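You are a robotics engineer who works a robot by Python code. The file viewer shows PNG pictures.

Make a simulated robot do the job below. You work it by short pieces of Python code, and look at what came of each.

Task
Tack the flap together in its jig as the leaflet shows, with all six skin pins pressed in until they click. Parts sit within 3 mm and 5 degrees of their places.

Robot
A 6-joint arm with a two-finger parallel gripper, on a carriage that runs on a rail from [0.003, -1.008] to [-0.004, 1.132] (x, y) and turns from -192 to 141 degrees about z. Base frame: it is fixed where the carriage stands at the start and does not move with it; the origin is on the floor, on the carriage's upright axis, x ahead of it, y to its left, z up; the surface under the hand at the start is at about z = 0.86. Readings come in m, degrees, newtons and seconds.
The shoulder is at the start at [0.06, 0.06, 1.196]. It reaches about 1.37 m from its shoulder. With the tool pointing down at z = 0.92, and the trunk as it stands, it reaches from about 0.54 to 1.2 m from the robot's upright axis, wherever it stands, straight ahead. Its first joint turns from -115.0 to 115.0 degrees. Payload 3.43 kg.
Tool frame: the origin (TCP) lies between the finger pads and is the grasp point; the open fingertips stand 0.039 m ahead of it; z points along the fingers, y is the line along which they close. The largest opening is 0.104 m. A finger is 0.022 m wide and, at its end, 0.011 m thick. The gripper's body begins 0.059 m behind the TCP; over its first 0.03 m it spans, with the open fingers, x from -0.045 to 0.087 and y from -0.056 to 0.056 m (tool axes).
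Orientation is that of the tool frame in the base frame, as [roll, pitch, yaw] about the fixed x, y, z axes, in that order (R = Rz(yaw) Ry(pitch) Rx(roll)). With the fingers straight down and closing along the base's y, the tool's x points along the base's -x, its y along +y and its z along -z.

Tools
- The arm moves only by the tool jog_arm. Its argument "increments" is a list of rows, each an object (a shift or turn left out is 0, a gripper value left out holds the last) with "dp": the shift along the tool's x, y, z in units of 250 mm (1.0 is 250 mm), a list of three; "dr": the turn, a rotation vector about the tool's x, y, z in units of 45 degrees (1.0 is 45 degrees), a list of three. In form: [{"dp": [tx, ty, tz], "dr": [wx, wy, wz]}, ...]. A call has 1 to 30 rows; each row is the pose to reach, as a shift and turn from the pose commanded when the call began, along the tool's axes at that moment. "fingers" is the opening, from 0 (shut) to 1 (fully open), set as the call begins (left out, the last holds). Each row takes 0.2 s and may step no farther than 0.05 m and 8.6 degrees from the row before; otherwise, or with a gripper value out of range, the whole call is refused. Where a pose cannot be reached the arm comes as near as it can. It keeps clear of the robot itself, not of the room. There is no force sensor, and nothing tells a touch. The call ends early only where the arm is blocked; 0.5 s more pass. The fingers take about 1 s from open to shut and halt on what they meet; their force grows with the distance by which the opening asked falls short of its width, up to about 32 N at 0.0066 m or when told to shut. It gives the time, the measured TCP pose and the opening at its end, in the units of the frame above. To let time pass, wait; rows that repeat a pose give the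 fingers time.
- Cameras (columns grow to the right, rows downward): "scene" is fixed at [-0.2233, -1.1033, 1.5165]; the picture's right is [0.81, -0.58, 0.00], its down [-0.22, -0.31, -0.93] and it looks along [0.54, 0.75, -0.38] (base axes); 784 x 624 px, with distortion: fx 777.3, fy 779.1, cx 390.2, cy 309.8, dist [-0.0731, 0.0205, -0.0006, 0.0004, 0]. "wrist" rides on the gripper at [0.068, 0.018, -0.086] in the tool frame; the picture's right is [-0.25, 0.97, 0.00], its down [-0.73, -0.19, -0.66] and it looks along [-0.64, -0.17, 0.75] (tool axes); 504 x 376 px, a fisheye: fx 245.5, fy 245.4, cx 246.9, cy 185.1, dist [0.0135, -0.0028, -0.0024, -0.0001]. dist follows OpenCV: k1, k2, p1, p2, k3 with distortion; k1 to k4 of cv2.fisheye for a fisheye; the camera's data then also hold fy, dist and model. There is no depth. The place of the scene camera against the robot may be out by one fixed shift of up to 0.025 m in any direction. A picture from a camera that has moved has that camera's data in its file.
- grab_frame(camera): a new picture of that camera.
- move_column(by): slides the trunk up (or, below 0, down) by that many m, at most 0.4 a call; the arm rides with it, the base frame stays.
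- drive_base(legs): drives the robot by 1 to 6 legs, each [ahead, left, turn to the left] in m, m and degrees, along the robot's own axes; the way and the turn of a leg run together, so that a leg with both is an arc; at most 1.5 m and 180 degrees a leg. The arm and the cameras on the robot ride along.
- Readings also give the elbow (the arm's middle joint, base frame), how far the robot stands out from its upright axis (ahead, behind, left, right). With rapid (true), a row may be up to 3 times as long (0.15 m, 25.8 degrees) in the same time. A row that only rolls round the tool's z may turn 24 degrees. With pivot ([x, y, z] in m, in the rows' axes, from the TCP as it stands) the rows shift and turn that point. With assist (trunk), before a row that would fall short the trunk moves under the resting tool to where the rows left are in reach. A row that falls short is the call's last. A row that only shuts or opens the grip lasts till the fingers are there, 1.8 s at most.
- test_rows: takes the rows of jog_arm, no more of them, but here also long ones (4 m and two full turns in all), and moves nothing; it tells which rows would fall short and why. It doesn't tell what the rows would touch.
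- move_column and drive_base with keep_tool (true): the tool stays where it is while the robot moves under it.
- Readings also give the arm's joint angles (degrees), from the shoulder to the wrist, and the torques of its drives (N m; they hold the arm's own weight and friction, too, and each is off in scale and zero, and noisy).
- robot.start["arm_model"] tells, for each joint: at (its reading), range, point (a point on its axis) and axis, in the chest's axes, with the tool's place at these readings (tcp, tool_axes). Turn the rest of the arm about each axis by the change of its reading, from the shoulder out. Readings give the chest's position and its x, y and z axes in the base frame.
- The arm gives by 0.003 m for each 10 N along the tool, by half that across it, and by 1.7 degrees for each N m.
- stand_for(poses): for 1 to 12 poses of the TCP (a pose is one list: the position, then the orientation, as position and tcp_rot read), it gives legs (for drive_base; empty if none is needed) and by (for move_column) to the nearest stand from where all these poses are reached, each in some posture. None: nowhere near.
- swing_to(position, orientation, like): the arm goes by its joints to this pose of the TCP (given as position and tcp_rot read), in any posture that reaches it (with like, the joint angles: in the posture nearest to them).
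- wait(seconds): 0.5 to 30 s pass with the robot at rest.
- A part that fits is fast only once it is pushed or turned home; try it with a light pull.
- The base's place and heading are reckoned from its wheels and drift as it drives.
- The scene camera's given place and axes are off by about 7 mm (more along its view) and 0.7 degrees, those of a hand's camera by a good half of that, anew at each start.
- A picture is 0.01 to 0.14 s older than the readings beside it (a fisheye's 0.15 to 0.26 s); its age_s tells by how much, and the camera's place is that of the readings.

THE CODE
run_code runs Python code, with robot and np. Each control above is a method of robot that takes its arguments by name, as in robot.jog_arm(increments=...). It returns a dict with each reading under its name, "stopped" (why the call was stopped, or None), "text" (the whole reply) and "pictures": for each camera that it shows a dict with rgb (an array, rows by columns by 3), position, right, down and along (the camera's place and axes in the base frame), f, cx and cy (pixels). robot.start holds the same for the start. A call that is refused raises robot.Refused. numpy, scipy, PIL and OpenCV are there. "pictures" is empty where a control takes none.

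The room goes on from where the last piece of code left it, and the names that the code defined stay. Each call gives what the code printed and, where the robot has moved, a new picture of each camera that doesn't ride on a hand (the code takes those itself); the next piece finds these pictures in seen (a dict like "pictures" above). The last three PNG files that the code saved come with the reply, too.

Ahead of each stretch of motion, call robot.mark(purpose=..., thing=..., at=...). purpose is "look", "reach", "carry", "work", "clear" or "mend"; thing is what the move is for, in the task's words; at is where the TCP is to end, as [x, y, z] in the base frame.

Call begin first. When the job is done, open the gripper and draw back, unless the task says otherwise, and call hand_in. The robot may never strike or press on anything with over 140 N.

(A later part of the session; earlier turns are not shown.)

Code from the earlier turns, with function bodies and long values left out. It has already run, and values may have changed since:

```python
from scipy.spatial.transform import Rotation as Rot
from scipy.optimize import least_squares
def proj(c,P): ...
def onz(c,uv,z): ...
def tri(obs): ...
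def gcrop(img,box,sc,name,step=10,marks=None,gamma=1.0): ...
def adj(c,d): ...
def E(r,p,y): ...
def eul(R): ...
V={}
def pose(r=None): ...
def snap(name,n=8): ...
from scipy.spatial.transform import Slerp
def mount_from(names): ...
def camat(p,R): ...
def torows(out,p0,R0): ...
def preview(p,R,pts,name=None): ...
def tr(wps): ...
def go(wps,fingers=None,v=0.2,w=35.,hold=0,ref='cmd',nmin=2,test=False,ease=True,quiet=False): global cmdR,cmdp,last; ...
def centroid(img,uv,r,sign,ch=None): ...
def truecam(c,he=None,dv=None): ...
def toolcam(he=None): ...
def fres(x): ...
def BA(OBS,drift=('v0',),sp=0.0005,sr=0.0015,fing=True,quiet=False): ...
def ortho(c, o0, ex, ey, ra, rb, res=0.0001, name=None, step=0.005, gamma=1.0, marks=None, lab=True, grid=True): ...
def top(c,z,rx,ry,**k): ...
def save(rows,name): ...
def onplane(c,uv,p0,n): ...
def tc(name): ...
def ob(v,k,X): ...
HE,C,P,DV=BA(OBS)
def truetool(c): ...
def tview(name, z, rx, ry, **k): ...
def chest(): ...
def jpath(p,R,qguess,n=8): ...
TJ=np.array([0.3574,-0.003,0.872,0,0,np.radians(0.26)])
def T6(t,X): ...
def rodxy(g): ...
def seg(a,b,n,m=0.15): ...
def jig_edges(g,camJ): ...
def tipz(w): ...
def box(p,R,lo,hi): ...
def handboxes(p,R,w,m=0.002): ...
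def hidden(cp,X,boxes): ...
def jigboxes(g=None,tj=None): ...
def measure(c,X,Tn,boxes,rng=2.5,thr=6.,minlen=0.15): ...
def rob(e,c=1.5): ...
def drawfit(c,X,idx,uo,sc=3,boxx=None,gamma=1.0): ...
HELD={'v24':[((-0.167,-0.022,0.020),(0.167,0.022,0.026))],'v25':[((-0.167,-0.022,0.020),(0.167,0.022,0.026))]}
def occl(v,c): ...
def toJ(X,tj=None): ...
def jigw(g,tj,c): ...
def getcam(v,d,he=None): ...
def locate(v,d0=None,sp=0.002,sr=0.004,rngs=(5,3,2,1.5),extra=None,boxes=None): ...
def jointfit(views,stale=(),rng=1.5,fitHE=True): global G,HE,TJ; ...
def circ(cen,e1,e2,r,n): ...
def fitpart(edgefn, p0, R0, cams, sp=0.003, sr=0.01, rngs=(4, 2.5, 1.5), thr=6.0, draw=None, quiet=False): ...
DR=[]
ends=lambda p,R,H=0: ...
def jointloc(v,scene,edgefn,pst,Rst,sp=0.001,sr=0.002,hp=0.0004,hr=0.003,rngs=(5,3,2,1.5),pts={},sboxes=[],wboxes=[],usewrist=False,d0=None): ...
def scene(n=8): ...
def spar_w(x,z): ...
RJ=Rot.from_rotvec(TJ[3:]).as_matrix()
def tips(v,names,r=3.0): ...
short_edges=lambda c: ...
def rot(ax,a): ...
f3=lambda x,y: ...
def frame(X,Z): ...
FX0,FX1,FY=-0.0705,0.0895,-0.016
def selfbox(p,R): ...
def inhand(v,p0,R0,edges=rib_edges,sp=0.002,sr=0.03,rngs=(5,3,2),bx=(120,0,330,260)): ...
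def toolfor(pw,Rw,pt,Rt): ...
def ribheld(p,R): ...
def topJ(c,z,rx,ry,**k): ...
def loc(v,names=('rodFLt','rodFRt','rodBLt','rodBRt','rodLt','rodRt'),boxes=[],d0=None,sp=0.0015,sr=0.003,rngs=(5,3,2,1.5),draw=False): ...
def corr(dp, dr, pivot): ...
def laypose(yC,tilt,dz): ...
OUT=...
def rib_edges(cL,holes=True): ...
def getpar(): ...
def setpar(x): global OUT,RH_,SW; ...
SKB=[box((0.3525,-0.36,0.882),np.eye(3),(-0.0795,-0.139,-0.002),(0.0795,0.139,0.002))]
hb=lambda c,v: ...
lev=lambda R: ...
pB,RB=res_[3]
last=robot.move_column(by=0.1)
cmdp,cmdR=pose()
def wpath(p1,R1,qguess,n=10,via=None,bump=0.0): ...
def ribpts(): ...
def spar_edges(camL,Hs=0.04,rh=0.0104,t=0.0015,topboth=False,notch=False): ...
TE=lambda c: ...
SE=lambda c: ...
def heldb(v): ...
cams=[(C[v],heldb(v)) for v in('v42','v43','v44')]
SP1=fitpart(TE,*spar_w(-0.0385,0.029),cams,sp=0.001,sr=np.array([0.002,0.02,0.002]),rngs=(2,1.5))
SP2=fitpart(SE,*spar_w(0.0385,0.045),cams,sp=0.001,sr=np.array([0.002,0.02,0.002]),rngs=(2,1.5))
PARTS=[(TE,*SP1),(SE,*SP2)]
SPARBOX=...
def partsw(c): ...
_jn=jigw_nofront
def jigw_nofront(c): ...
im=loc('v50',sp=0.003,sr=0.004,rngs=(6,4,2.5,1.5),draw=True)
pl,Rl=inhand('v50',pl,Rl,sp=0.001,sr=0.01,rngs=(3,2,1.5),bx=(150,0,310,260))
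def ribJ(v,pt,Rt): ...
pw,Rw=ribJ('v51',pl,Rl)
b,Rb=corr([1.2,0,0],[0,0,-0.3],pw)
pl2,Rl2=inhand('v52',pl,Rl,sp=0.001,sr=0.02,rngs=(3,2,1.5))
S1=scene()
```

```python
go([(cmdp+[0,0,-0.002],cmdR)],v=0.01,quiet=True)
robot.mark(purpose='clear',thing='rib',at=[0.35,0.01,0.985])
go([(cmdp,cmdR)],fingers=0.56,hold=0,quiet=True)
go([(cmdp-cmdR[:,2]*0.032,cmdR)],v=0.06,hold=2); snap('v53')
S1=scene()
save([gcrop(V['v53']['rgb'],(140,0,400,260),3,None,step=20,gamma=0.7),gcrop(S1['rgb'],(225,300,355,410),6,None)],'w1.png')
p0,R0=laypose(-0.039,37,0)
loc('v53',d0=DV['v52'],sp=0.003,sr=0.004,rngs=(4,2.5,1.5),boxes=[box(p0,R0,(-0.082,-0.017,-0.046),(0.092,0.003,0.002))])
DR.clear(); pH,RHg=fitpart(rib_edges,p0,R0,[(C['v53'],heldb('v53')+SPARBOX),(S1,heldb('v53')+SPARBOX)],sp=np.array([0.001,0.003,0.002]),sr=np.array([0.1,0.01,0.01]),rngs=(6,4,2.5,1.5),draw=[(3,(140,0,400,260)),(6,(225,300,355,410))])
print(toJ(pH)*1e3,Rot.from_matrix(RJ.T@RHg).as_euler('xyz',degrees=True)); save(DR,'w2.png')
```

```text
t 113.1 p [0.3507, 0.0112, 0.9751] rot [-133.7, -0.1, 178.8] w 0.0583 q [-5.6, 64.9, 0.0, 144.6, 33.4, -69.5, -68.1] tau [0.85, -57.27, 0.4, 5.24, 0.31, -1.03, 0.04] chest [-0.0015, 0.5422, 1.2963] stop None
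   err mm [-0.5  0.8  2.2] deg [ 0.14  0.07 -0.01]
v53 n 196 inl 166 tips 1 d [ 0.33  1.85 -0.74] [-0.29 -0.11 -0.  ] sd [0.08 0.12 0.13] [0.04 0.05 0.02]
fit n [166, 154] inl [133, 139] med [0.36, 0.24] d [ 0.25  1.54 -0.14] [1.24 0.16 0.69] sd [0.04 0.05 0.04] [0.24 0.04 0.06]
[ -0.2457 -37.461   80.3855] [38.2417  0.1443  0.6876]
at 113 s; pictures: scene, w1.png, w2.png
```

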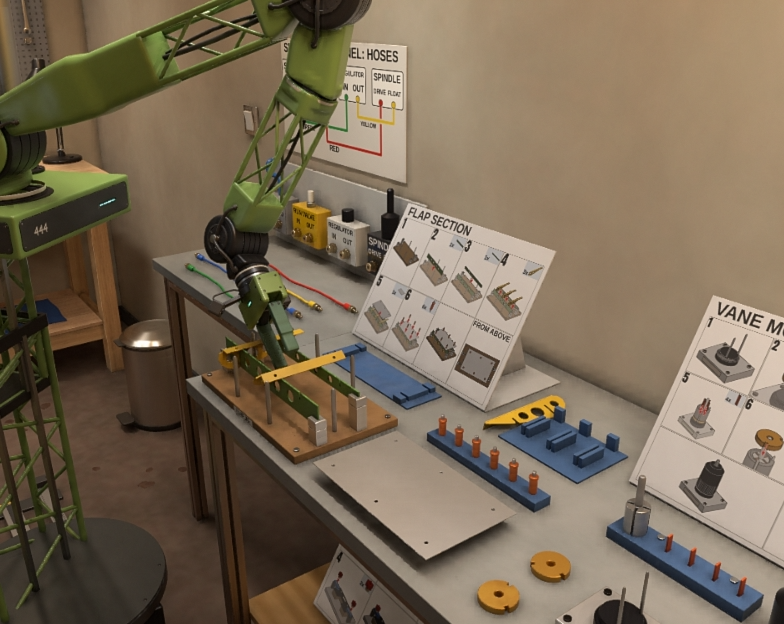

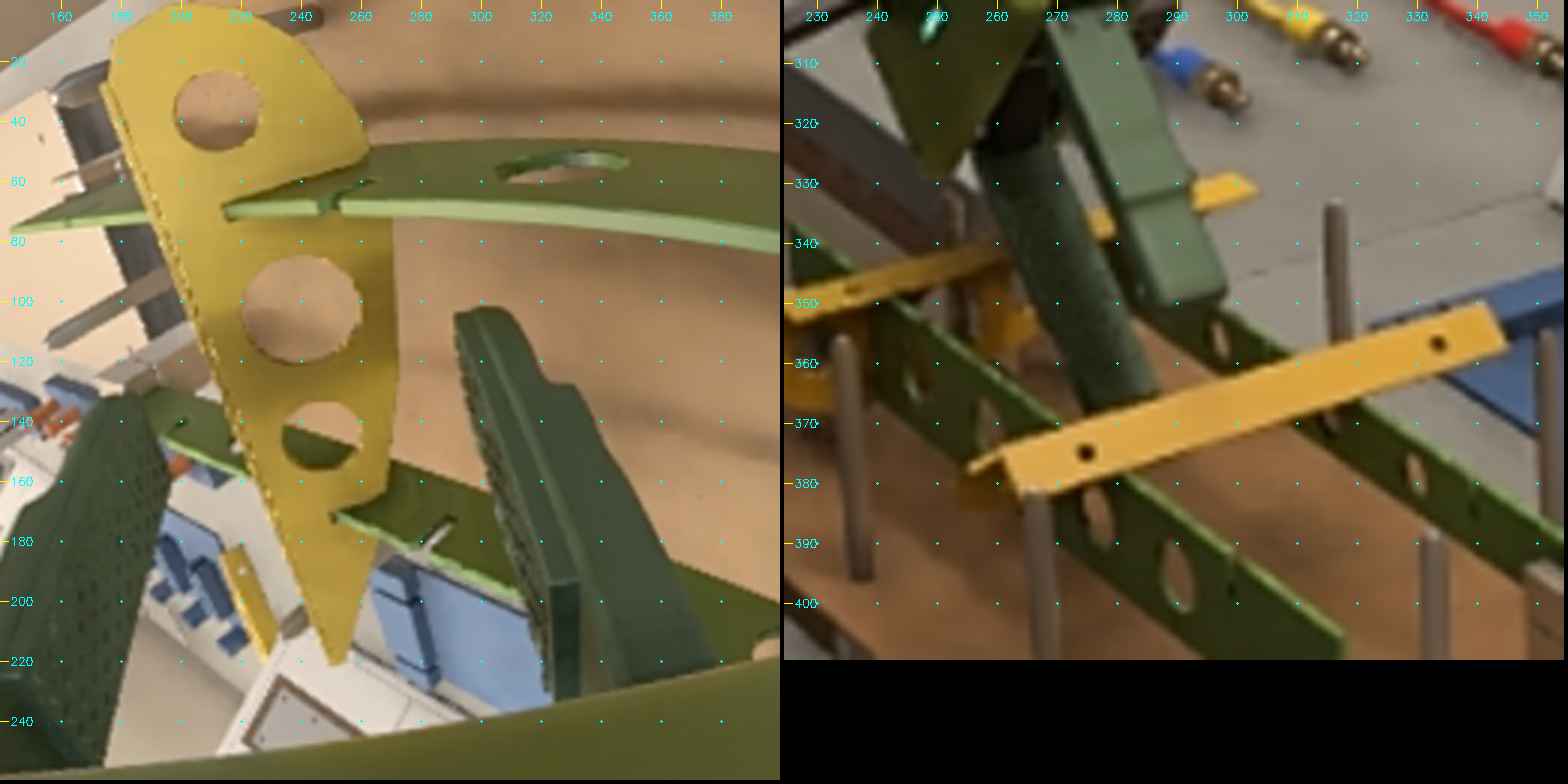

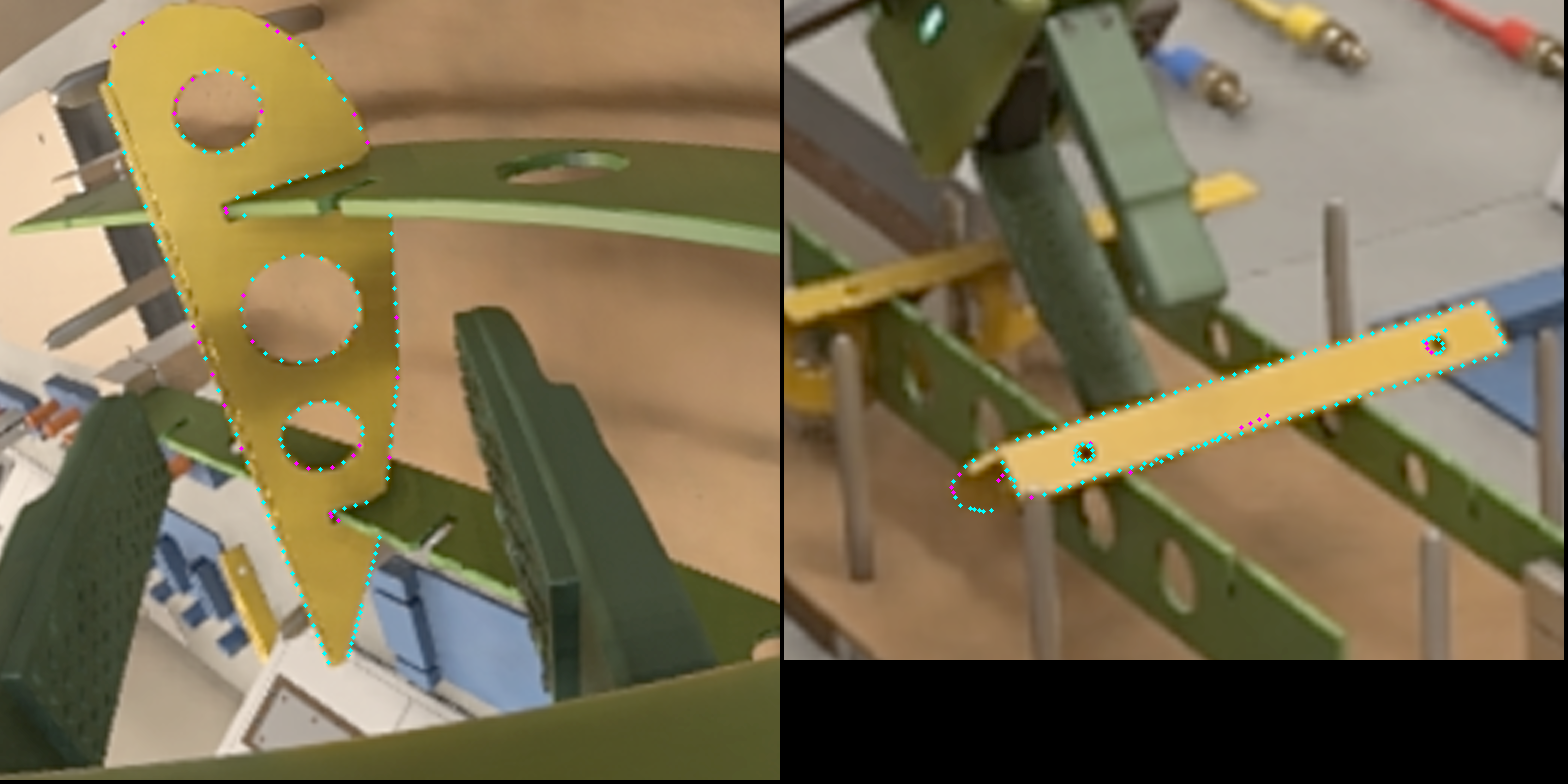

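```python
Rr0=np.array([[-1,0,0],[0,1,0],[0,0,-1]],float).T; pr0=np.array([0.0005,0.007,0.0048])
gp,gR=toolfor(pH,RHg,pr0,Rr0); pre=gp-gR[:,2]*0.03; print(gp,pre,eul(gR))
def densrib():
    X=[]
    for x in np.arange(-0.07,0.09,0.004):
        zb=np.interp(x,OUT[3:,0],OUT[3:,1]); X+=[[x,0,z] for z in np.arange(0,zb,-0.003)]+[[x,y,0] for y in np.arange(0,FY,-0.004)]
    return np.array(X)
def clear(W,pts,w):
    out=[]
    for p,R in W:
        q=(pts-p)@R; out.append(round(1000*min(np.linalg.norm(np.maximum(np.maximum(lo-q,q-hi),0),axis=1).min() for _,_,lo,hi in handboxes(p,R,w,0))))
    return out
W=wpath(pre,gR,[10,50,0,110,-25,55,-45],bump=0.03)
print(clear(W,densrib()@RHg.T+pH,0.058),clear(W,densrib()@RHg.T+pH,0.031))
robot.mark(purpose='reach',thing='rib hanging on the spars',at=gp.tolist())
go(W,v=0.12,w=34,hold=3,fingers=0.3); snap('v54')
gcrop(V['v54']['rgb'],(0,0,504,280),3,'w1.png',step=50)
RBX=[box(pH,RHg,(-0.082,-0.017,-0.003),(0.092,0.002,0.001)),box(pH,RHg,(-0.082,-0.002,-0.046),(0.092,0.002,0.001))]
loc('v54',sp=0.003,sr=0.004,rngs=(6,4,2.5,1.5),boxes=RBX)
tp,tR=truetool(C['v54'])
pt,Rt=inhand('v54',tR.T@(pH-tp),tR.T@RHg,sp=0.001,sr=0.005); print('rib in tool',pt*1e3,np.degrees(Rot.from_matrix(Rt@Rr0.T).as_rotvec()))
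```

```text
[ 0.3578 -0.0488  0.9522] [ 0.3581 -0.0674  0.9758] [ 141.7449    0.0034 -179.0524]
[24, 27, 30, 31, 31, 28, 24, 20, 20, 22] [23, 25, 27, 28, 28, 25, 22, 18, 13, 12]
t 116.7 p [0.3579, -0.0669, 0.9775] rot [141.7, 0.2, -179.1] w 0.0309 q [13.6, 61.2, 0.0, 107.0, 19.6, 49.3, -83.8] tau [0.07, -64.6, 0.38, -4.62, 0.16, 0.74, -0.03] chest [-0.0016, 0.5422, 1.2963] stop None
   err mm [-0.2  0.5  1.7] deg [ 0.05 -0.2  -0.05]
v54 n 337 inl 287 tips 3 d [ 1.16 -1.11 -0.38] [-0.4  -0.13 -0.07] sd [0.11 0.13 0.11] [0.04 0.05 0.02]
fit n [182] inl [132] med [0.35] d [ 0.09 -0.37 -0.78] [-0.34 -0.04  0.09] sd [0.09 0.06 0.27] [0.12 0.17 0.05]
rib in tool [ 1.2137  7.1658 37.7686] [-0.6817  0.2319  0.2421]
at 117 s; pictures: scene, w1.png
```

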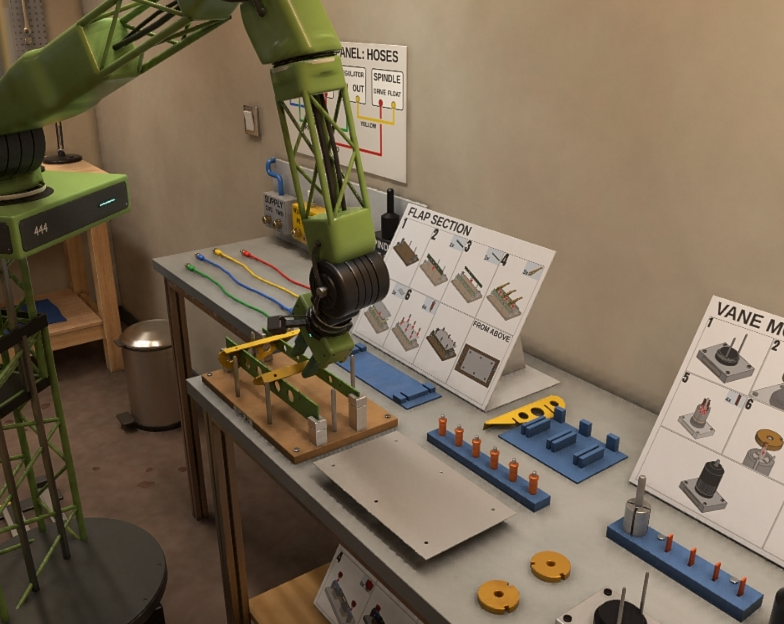

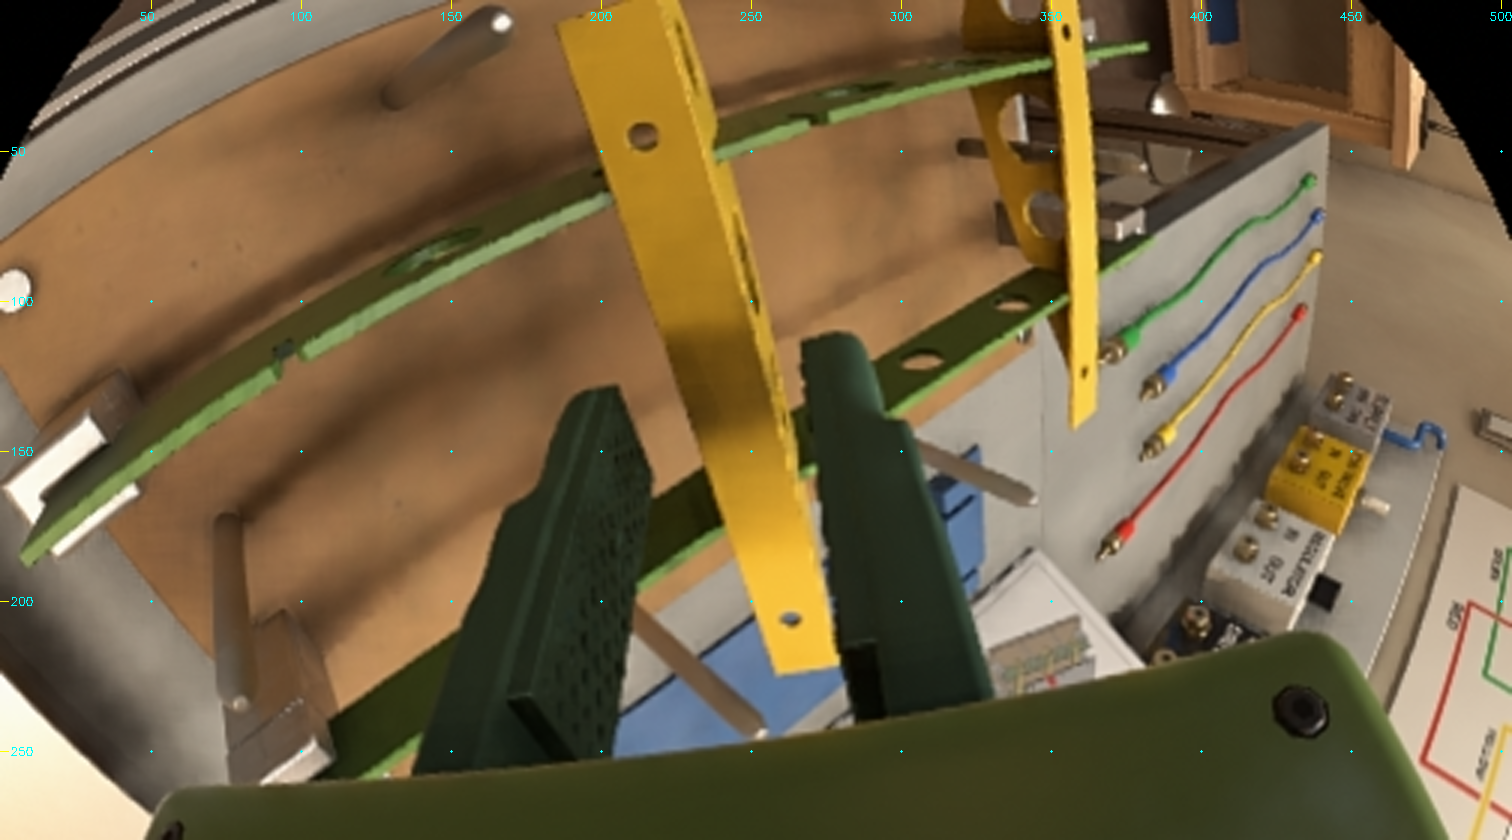

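```python
go([(cmdp+cmdR@(pt-pr0),cmdR)],v=0.05)
go([(cmdp,cmdR)],fingers=0.0,hold=1); snap('v55')
prt,Rrt=inhand('v55',pr0,Rr0,sp=0.002,sr=np.array([0.03,0.005,0.003])); print(prt*1e3)
assert 0.015<last['gripper_width']<0.019
robot.mark(purpose='carry',thing='rib',at=[0.358,-0.12,0.947])
tp,tR=toolfor(T6(TJ,[0,-0.1095,0.0715+0.050])[0],RJ,prt,Rrt); print(tp,eul(tR))
Rj=E(180,0,180.26); b=cmdp.copy(); Ra=cmdR.copy()
mid=Rot.from_matrix(np.stack([Ra,Rj])); sl=Slerp([0,1],mid)
W=[(b+[0,0,0.028],Ra),(b+[0,-0.005,0.055],sl(0.15).as_matrix()),(np.array([0.358,-0.09,1.012]),sl(0.7).as_matrix()),(tp,Rj)]
go(W,v=0.07,w=25,hold=3); snap('v56')
prt,Rrt=inhand('v56',prt,Rrt,sp=0.001,sr=np.array([0.02,0.004,0.003])); HELD['v56']=ribheld(prt,Rrt)
loc('v56',sp=0.003,sr=0.004,rngs=(6,4,2.5,1.5)); ribJ('v56',prt,Rrt)
gcrop(V['v56']['rgb'],(0,0,504,280),3,'w1.png',step=50)
```

```text
t 118.0 p [0.3569, -0.048, 0.9519] rot [141.7, 0.1, -179.1] w 0.0309 q [13.0, 62.9, 0.0, 108.8, 21.3, 45.9, -85.3] tau [0.46, -64.14, 0.43, -3.22, 0.13, 0.79, 0.02] chest [-0.0015, 0.5422, 1.2963] stop None
   err mm [-0.2 -1.1  1.9] deg [ 0.05 -0.1  -0.05]
t 119.1 p [0.3568, -0.0478, 0.9518] rot [141.7, 0.1, -179.1] w 0.017 q [13.0, 62.9, 0.0, 108.8, 21.2, 45.9, -85.3] tau [0.9, -64.62, -0.04, -3.73, 0.06, 0.73, -0.07] chest [-0.0014, 0.5422, 1.2963] stop None
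   err mm [-0.3 -0.9  1.8] deg [ 0.05 -0.1  -0.05]
fit n [103] inl [80] med [0.26] d [-0.48 -0.37  0.62] [ 0.31 -0.1   0.06] sd [0.08 0.09 0.3 ] [0.13 0.21 0.07]
[0.0163 6.6345 5.4206]
[ 0.3577 -0.1191  0.9992] [ 179.6714    0.0522 -179.6805]
t 122.0 p [0.358, -0.1196, 1.0016] rot [179.8, -0.2, -179.7] w 0.017 q [10.9, 53.8, 0.0, 118.3, 0.1, 8.1, -62.7] tau [0.21, -60.81, 0.49, -4.39, 0.05, 0.04, 0.01] chest [-0.0014, 0.5421, 1.2963] stop None
   err mm [ 0.3 -0.5  2.4] deg [0.2  0.2  0.04]
fit n [104] inl [83] med [0.23] d [ 0.02  0.29 -0.98] [ 0.44  0.05 -0.11] sd [0.07 0.08 0.27] [0.11 0.18 0.06]
v56 n 337 inl 292 tips 1 d [-1.11  0.11  0.4 ] [-0.61 -0.31 -0.02] sd [0.13 0.25 0.14] [0.06 0.05 0.03]
origin [-0.5, -109.4, 125.7] slot ends [[-39.0, -109.7, 111.6], [38.0, -109.7, 111.8]] mouths [[-38.9, -110.3, 81.6], [38.1, -110.0, 98.3]] F [[-39.0, -125.4, 123.9], [38.0, -125.5, 124.1]] rot [-1.12 -0.19 -0.01]
at 122 s; pictures: scene, w1.png
```

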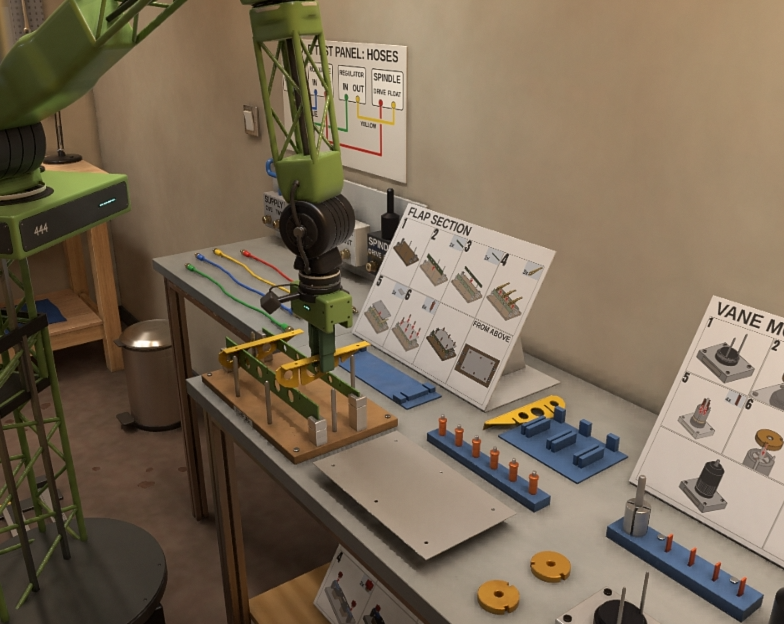

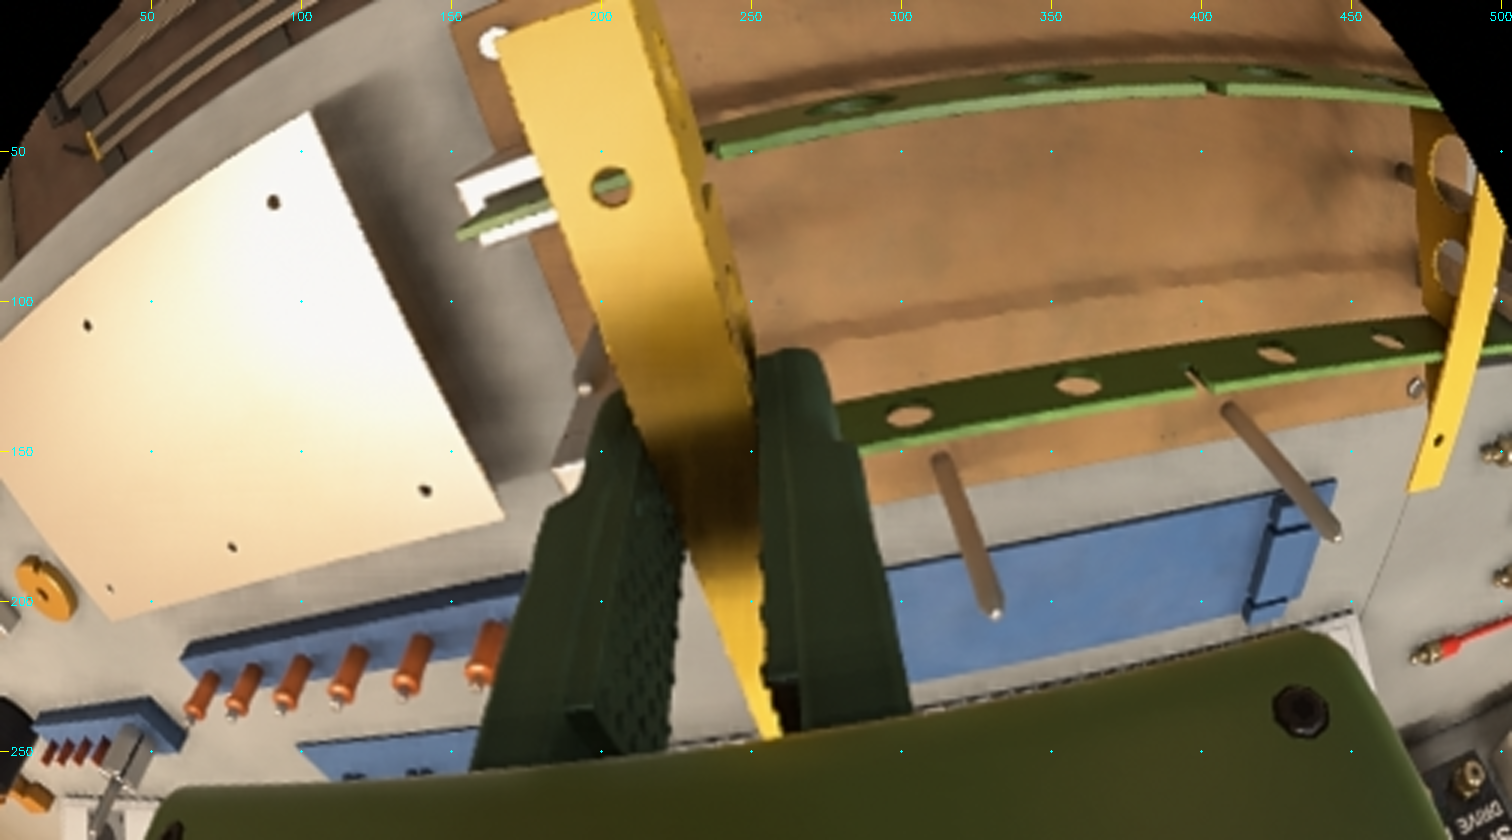

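```python
pw,Rw=ribJ('v56',prt,Rrt); b,Rb=corr([0,0.2,0],[0.7,0.1,0],pw+Rw@[0,0,-0.014])
go([(b+[0,0,-0.008],Rb),(b+[0,0,-0.0385],Rb)],v=0.035,hold=2); snap('v57'); HELD['v57']=HELD['v56']
loc('v57',d0=DV['v56'],sp=0.003,sr=0.004); prt,Rrt=inhand('v57',prt,Rrt,sp=0.001,sr=np.array([0.02,0.005,0.003])); ribJ('v57',prt,Rrt)
gcrop(V['v57']['rgb'],(120,0,330,150),5,'w1.png',step=10)
```

```text
origin [-0.5, -109.4, 125.7] slot ends [[-39.0, -109.7, 111.6], [38.0, -109.7, 111.8]] mouths [[-38.9, -110.3, 81.6], [38.1, -110.0, 98.3]] F [[-39.0, -125.4, 123.9], [38.0, -125.5, 124.1]] rot [-1.12 -0.19 -0.01]
t 123.7 p [0.3568, -0.1183, 0.9621] rot [179.4, 0.2, -179.7] w 0.017 q [11.1, 57.1, 0.0, 117.4, 4.5, 5.8, -67.3] tau [-0.06, -62.34, 0.37, -3.54, -0.07, -0.07, -0.03] chest [-0.0014, 0.5422, 1.2963] stop None
   err mm [-0.9  0.7  1.4] deg [-0.1  -0.3   0.04]
v57 n 326 inl 275 tips 0 d [-1.92  0.67  0.88] [-0.61 -0.32 -0.17] sd [0.09 0.18 0.1 ] [0.05 0.04 0.02]
fit n [103] inl [83] med [0.22] d [-0.01  0.11 -0.4 ] [0.23 0.02 0.01] sd [0.07 0.08 0.27] [0.11 0.21 0.07]
origin [-0.8, -109.6, 87.4] slot ends [[-39.2, -109.8, 73.1], [37.8, -109.9, 73.6]] mouths [[-39.0, -110.3, 43.1], [37.9, -110.1, 60.1]] F [[-39.3, -125.6, 85.4], [37.7, -125.7, 85.9]] rot [-0.93 -0.39 -0.07]
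at 124 s; pictures: scene, w1.png
```

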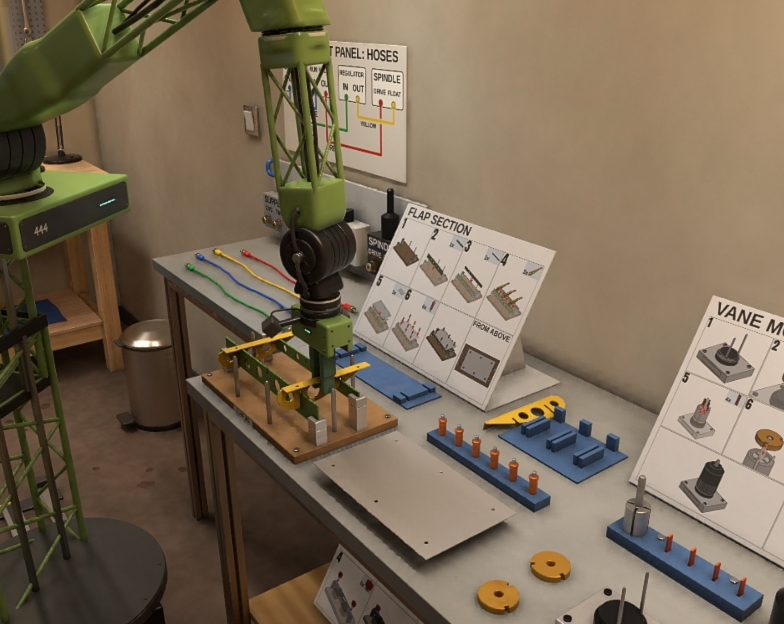

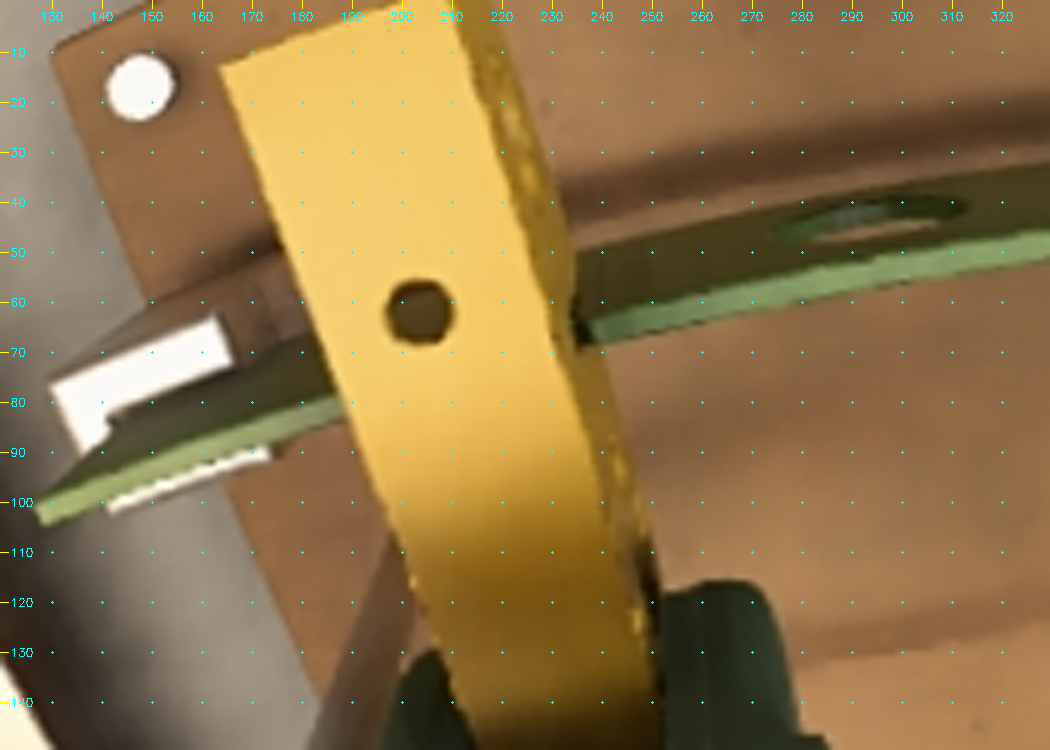

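```python
robot.mark(purpose='work',thing='rib',at=[0.357,-0.119,0.945])
go([(cmdp+[0.0003,0.0001,-0.0175],cmdR)],v=0.025,hold=2); snap('v58'); HELD['v58']=HELD['v56']
loc('v58',d0=DV['v57'],sp=0.003,sr=0.004); prt,Rrt=inhand('v58',prt,Rrt,sp=0.001,sr=np.array([0.02,0.005,0.003])); ribJ('v58',prt,Rrt)
S1=scene(); save([gcrop(V['v58']['rgb'],(120,0,330,150),4,None,step=10),gcrop(S1['rgb'],(270,350,380,425),7,None)],'w1.png')
print(pB,RB.T)
c=tc('v38'); top(c,0.868,(0.56,0.76),(-0.36,-0.24),res=0.00015,step=0.01,name='w2.png',marks=[np.c_[OUT[:,0],0*OUT[:,0],OUT[:,1]]@RB.T+pB])
```

```text
t 125.1 p [0.357, -0.1172, 0.9475] rot [179.1, 0.1, -179.7] w 0.017 q [11.0, 58.5, 0.0, 116.9, 4.9, 5.4, -67.7] tau [0.76, -59.35, 0.34, -3.24, -0.4, -0.26, 0.22] chest [-0.0015, 0.5424, 1.2964] stop None
   err mm [-1.   1.7  4.3] deg [ 0.2  -0.2   0.04]
v58 n 278 inl 242 tips 0 d [0.22 2.51 0.76] [-0.83 -0.06 -0.29] sd [0.09 0.13 0.09] [0.04 0.05 0.02]
fit n [102] inl [84] med [0.25] d [ 0.03  0.01 -0.17] [-0.03 -0.01 -0.05] sd [0.07 0.08 0.27] [0.11 0.21 0.07]
origin [-0.7, -108.9, 72.0] slot ends [[-39.2, -109.1, 58.0], [37.8, -109.2, 58.0]] mouths [[-39.2, -109.5, 28.0], [37.8, -109.4, 44.5]] F [[-39.2, -124.9, 70.3], [37.8, -125.0, 70.2]] rot [-0.8   0.05 -0.1 ]
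[ 0.6618 -0.2749  0.8742] [[-1.      0.0051  0.0009]
 [-0.0004 -0.257   0.9664]
 [ 0.0051  0.9664  0.257 ]]
at 125 s; pictures: scene, w1.png, w2.png
```

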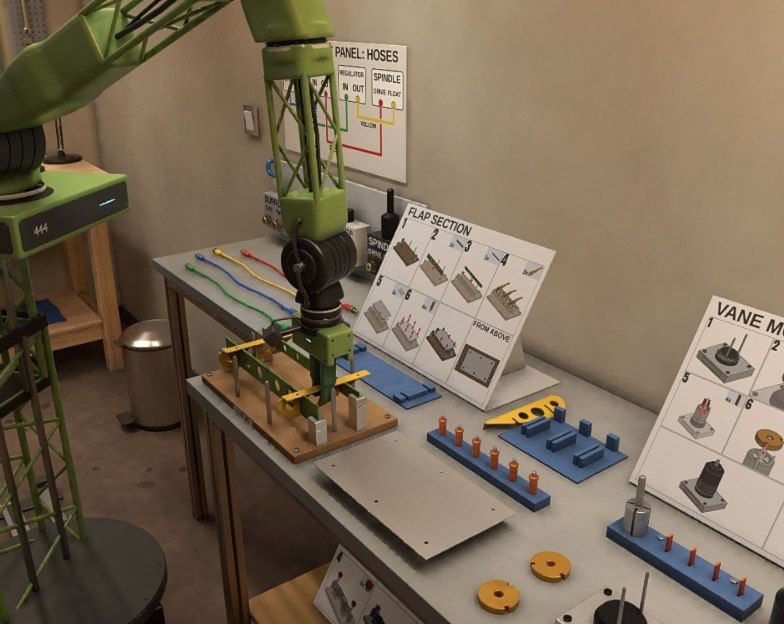

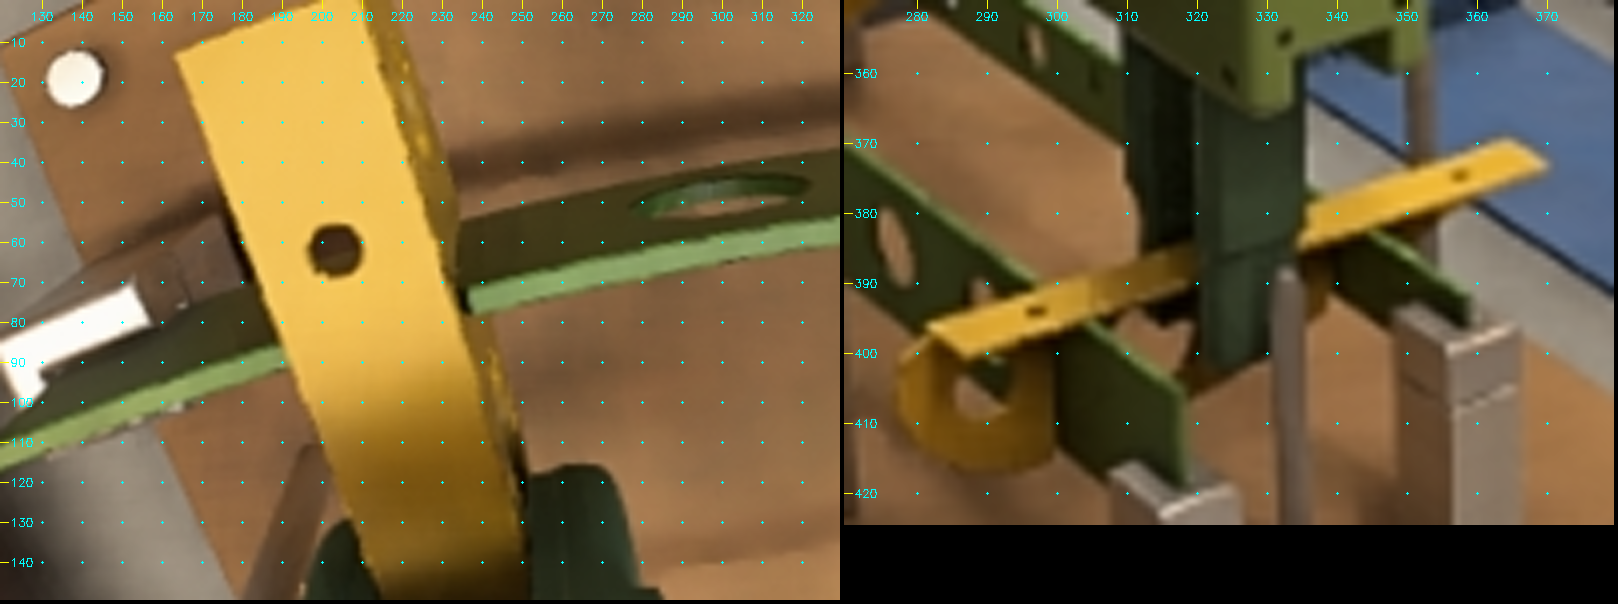

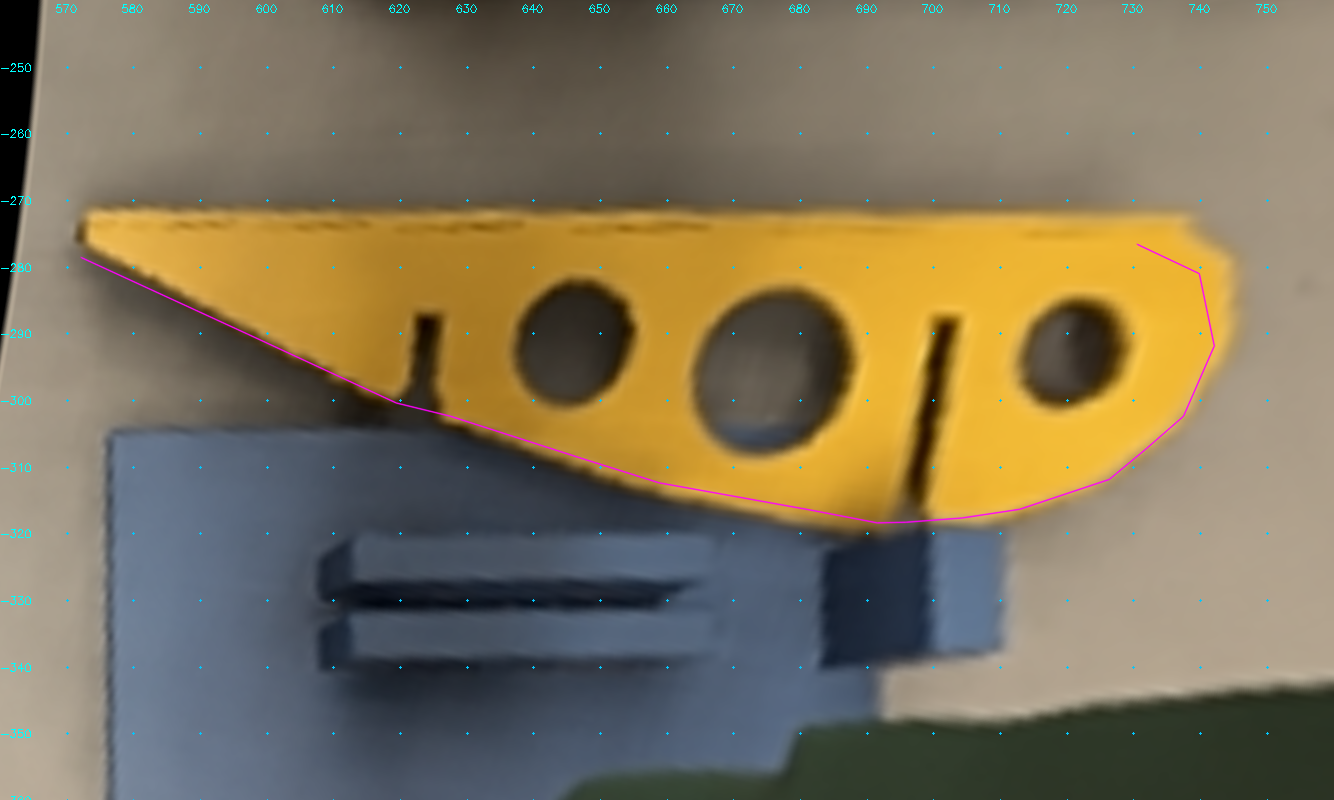

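```python
c=tc('v38'); print('leaflet edge',onz(c,f3(1213,146),0.861), tri([(tc('v38'),f3(1213,146)),(tc('v37'),f3(897,224))]))
robot.mark(purpose='clear',thing='rib',at=[0.358,-0.12,1.0])
b=cmdp+[0,0,0.003]
go([(b,cmdR)],fingers=0.235,quiet=True)
go([(b+[0,0,0.04],cmdR)],v=0.1,quiet=True)
RIBBOX=SKB[:]+[box(TJ[:3],RJ,(-0.081,y-0.017,0.068),(0.091,y+0.002,0.073)) for y in(0.11,-0.1095)]+[box(TJ[:3],RJ,(-0.081,y-0.002,0.025),(0.091,y+0.002,0.073)) for y in(0.11,-0.1095)]
robot.mark(purpose='reach',thing='rib lying by the rack',at=[0.672,-0.296,0.893])
Ry=E(180,0,180)
go([((0.39,-0.15,1.0),Ry),((0.60,-0.30,0.985),Ry),((0.671,-0.299,0.935),Ry)],v=0.17,hold=3,fingers=0.53); snap('v59')
gcrop(V['v59']['rgb'],(0,0,504,280),3,'w1.png',step=50)
```

```text
leaflet edge [[ 0.6138 -0.2297  0.861 ]] (array([ 0.6149, -0.2282,  0.8588]), [array([0.1, 0.4]), array([-0.2, -0.3])])
t 130.3 p [0.6708, -0.2986, 0.9384] rot [179.8, 0.1, 179.8] w 0.0547 q [0.0, 72.4, 0.0, 65.1, 0.3, 42.6, -51.5] tau [0.27, -75.79, 0.19, -12.42, 0.08, 0.08, -0.02] chest [-0.0015, 0.5422, 1.2963] stop None
   err mm [-0.2  0.4  3.4] deg [ 0.2 -0.1 -0.2]
at 130 s; pictures: scene, w1.png
```

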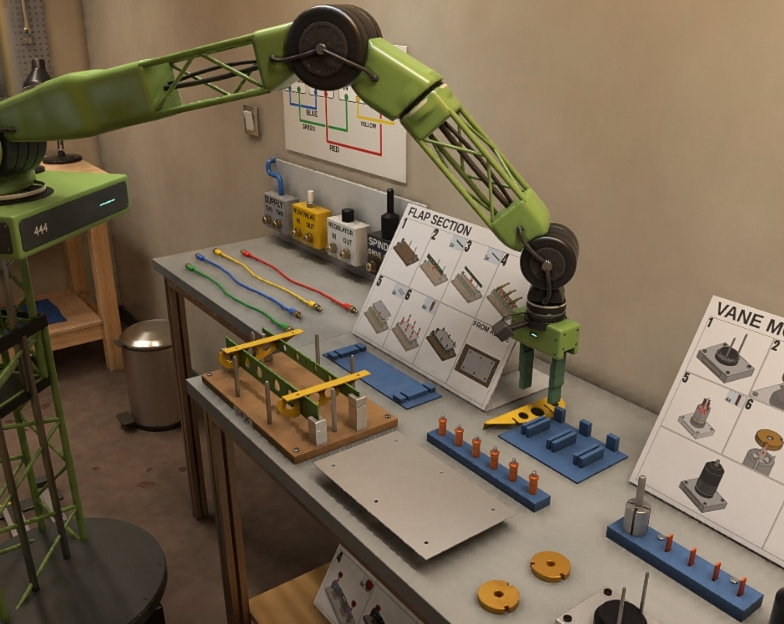

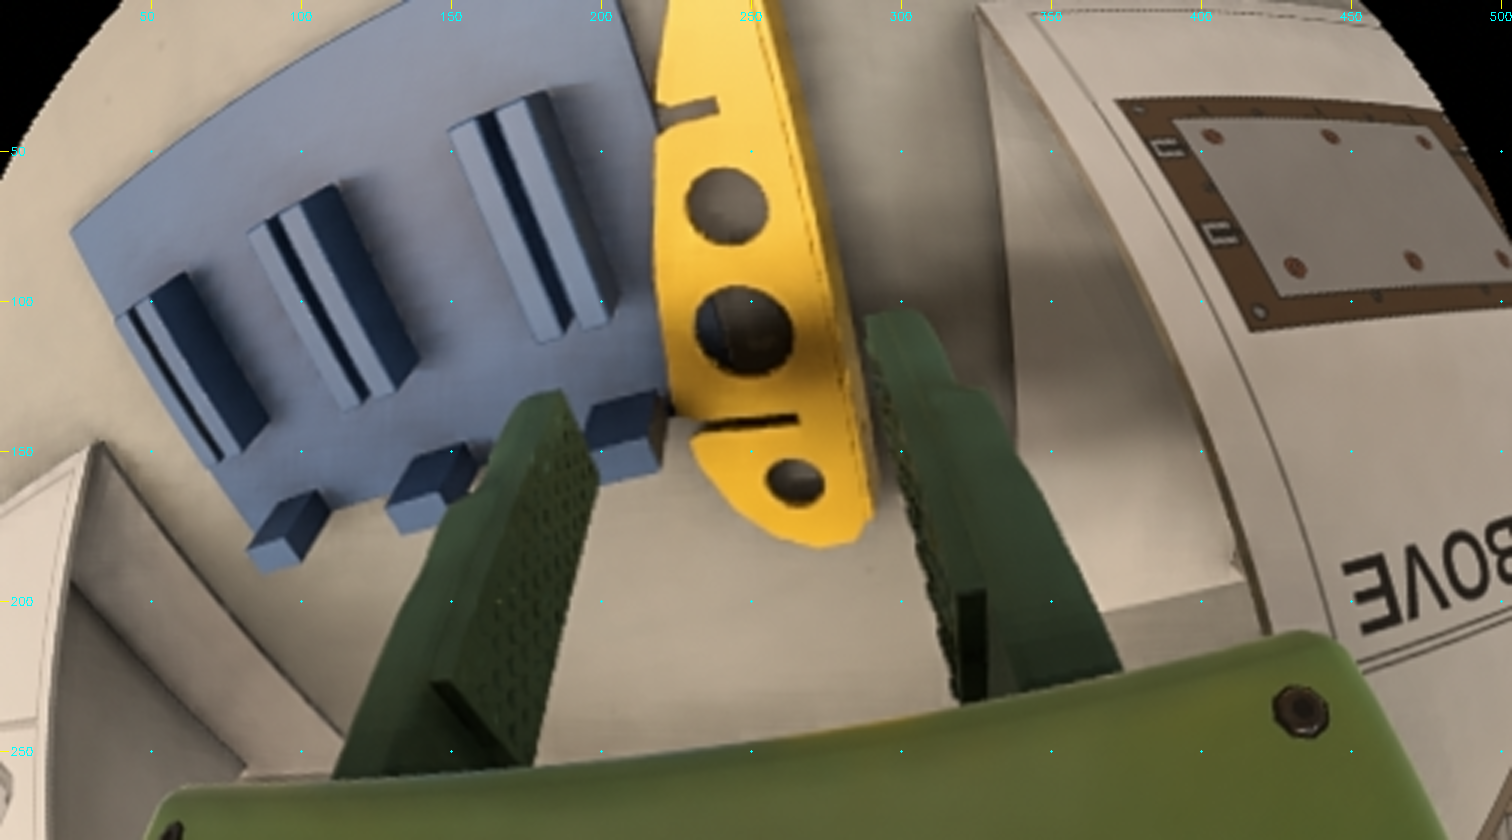

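```python
O2={'v59':dict(LfR=(607,325),LfL=(583,329),TfR=(648,431),TbR=(662,470),TbotR=(656,389),h1=(795,482),h2=(744,330),h3=(727,206),sr=(717,105),sf=(797,418),pc=(70,233),L2fL=(343,410),L2nL=(248,231)),
'v38':dict(LfR=(985,362),LfL=(966,365),TfR=(1004,443),TbR=(1005,472),TbotR=(990,410),h1=(1076,475),h2=(1059,367),h3=(1061,281),sr=(1065,213),sf=(1087,429),L2fL=(752,424),L2nL=(693,273)),
'v41':dict(LfR=(1231,338),LfL=(1210,342),TfR=(1228,433),TbR=(1226,463),TbotR=(1196,394),h1=(1262,478),h2=(1279,358),h3=(1304,265),sr=(1325,192),sf=(1288,429),L2fL=(977,372),L2nL=(955,168))}
def miniBA(O,ref,sp=0.0015,sr=0.003):
    vs=list(O); ks=[k for k in O[ref] if sum(k in O[v] for v in vs)>1]
    P0=np.array([tri([(tc(v),f3(*O[v][k])) for v in vs if k in O[v]])[0] for k in ks]); oth=[v for v in vs if v!=ref]
    def f(x):
        D=dict(zip(oth,x[:6*len(oth)].reshape(-1,6))); Pp=x[6*len(oth):].reshape(-1,3); r=[]
        for v in vs:
            c=adj(tc(v),D[v]) if v in D else tc(v); ii=[i for i,k in enumerate(ks) if k in O[v]]
            r.append(rob((proj(c,Pp[ii])-np.array([f3(*O[v][ks[i]]) for i in ii])).ravel()/0.4))
            if v in D: r+=[D[v][:3]/sp,D[v][3:]/sr]
        return np.concatenate(r)
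    o=least_squares(f,np.r_[np.zeros(6*len(oth)),P0.ravel()],x_scale=1e-3); print(o.cost,o.x[:6*len(oth)].reshape(-1,6)*1e3)
    return dict(zip(ks,o.x[6*len(oth):].reshape(-1,3)))
PR=miniBA(O2,'v59')
for k,p in PR.items(): print(k,p)
c=tc('v59'); DR.clear()
pB2,RB2=fitpart(rib_edges,pB,RB,[(c,hb(c,'v59'))],sp=0.003,sr=np.array([0.03,0.005,0.02]),rngs=(6,4,2.5,1.5),draw=[(4,(190,0,310,200))]); print(pB2,RB2.T)
zt=PR['LfR'][2]
save([[top(c,z,(0.64,0.71),(-0.345,-0.26),res=0.00014,step=0.005) for z in(PR['TbotR'][2],zt,PR['TfR'][2])]],'w2.png')
```

```text
14.794048661088691 [[-0.2088  0.3834  0.2034 -0.3701  1.8258  2.8031]
 [-0.4178 -0.0139 -0.8486 -0.9709  0.1215  0.8221]]
LfR [ 0.6605 -0.3215  0.8775]
LfL [ 0.6609 -0.3275  0.8763]
TfR [ 0.6878 -0.3207  0.8819]
TbR [ 0.6977 -0.3205  0.8831]
TbotR [ 0.6873 -0.3204  0.8615]
h1 [ 0.7198 -0.2922  0.868 ]
h2 [ 0.675  -0.2946  0.8669]
h3 [ 0.645  -0.2906  0.8677]
sr [ 0.6228 -0.2868  0.8694]
sf [ 0.6996 -0.2875  0.87  ]
L2fL [ 0.6604 -0.3947  0.8767]
L2nL [ 0.6091 -0.3949  0.8759]
fit n [174] inl [160] med [0.21] d [-0.6   1.48  0.08] [ 0.04  0.01 -0.12] sd [0.06 0.06 0.18] [0.24 0.14 0.04]
[ 0.6612 -0.2734  0.8743] [[-1.      0.0072  0.0011]
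 [-0.0008 -0.2578  0.9662]
 [ 0.0072  0.9662  0.2578]]
at 130 s; pictures: w2.png
```

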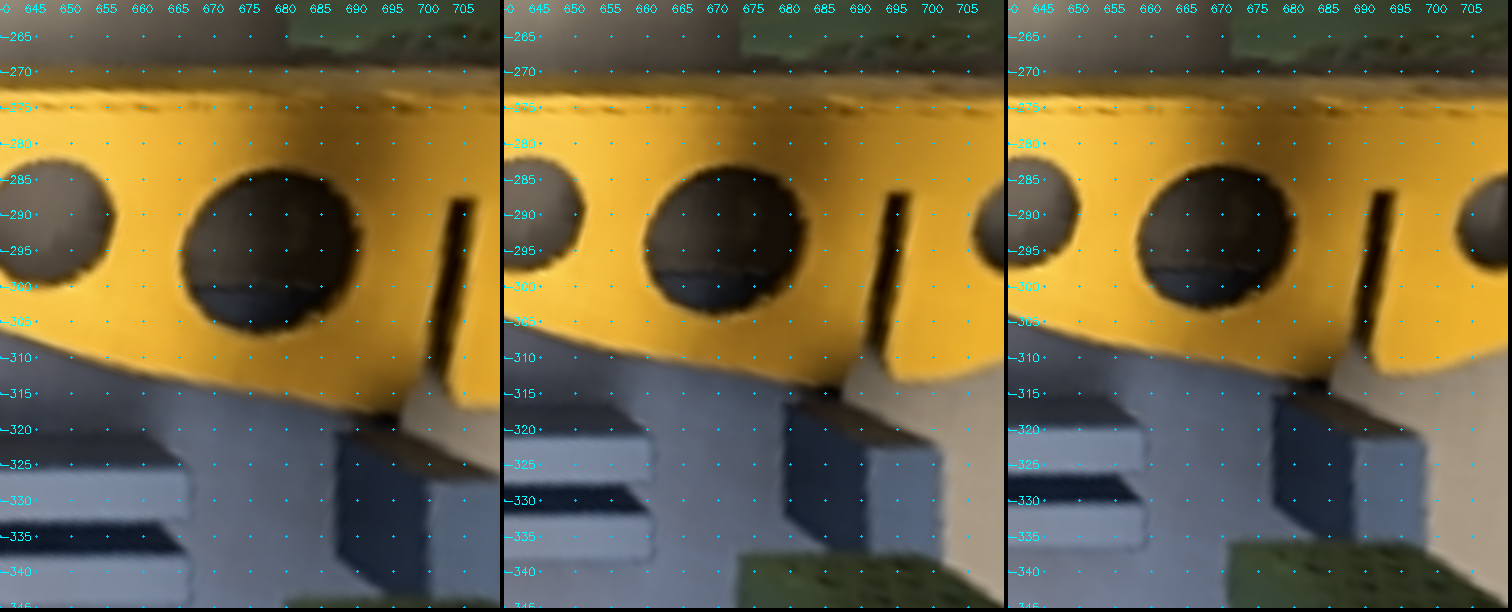

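```python
p,R=pose(); d=np.array([0.674,-0.2927,0.916])-p
Rb=rot('z',-0.2)@rot('x',-0.2)@cmdR
go([(cmdp+d*[1,1,0.5],Rb),(cmdp+d,Rb)],v=0.04,hold=3,fingers=0.488); snap('v60')
c=tc('v60'); DR.clear()
pB3,RB3=fitpart(rib_edges,pB2,RB2,[(c,hb(c,'v60'))],sp=0.002,sr=0.003,rngs=(4,2.5,1.5)); print('rib shift',(pB3-pB2)*1e3)
c2=dict(c); c2['position']=c['position']-(pB3-pB2); tp,tR=truetool(c2); print('tool in v59 frame',tp,eul(tR))
w=last['gripper_width']; print(onplane(toolcam(),[[284,106.5]],[0.0104,0,0],[1,0,0]))
fm=lambda z:[np.array([[x,s*y,0] for x,y in((-0.011,w/2),(0.011,w/2),(0.011,w/2+0.01),(-0.011,w/2+0.01),(-0.011,w/2))])@tR.T+[tp[0],tp[1],z] for s in(1,-1)]
save([[top(c2,z,(0.645,0.705),(-0.345,-0.25),res=0.00012,step=0.005,marks=fm(z)) for z in(0.863,0.877,0.8825)]],'w2.png')
```

```text
t 132.0 p [0.6755, -0.2927, 0.9148] rot [-179.7, -0.1, 179.8] w 0.051 q [-0.5, 73.7, 0.0, 65.0, -0.4, 41.2, -50.5] tau [1.04, -76.57, 0.3, -11.72, -0.13, -0.04, 0.02] chest [-0.0014, 0.5424, 1.2963] stop None
   err mm [1.3 0.4 2.2] deg [-0.1  0.1  0. ]
fit n [177] inl [155] med [0.26] d [ 0.66 -0.04  0.39] [-0.19  0.22  0.05] sd [0.05 0.04 0.14] [0.13 0.1  0.04]
rib shift [ 0.6646 -0.0351  0.389 ]
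tool in v59 frame [ 0.6738 -0.2921  0.9148] [-179.7575   -0.1407  179.8098]
[[0.0104 0.0259 0.0299]]
at 132 s; pictures: scene, w2.png
```

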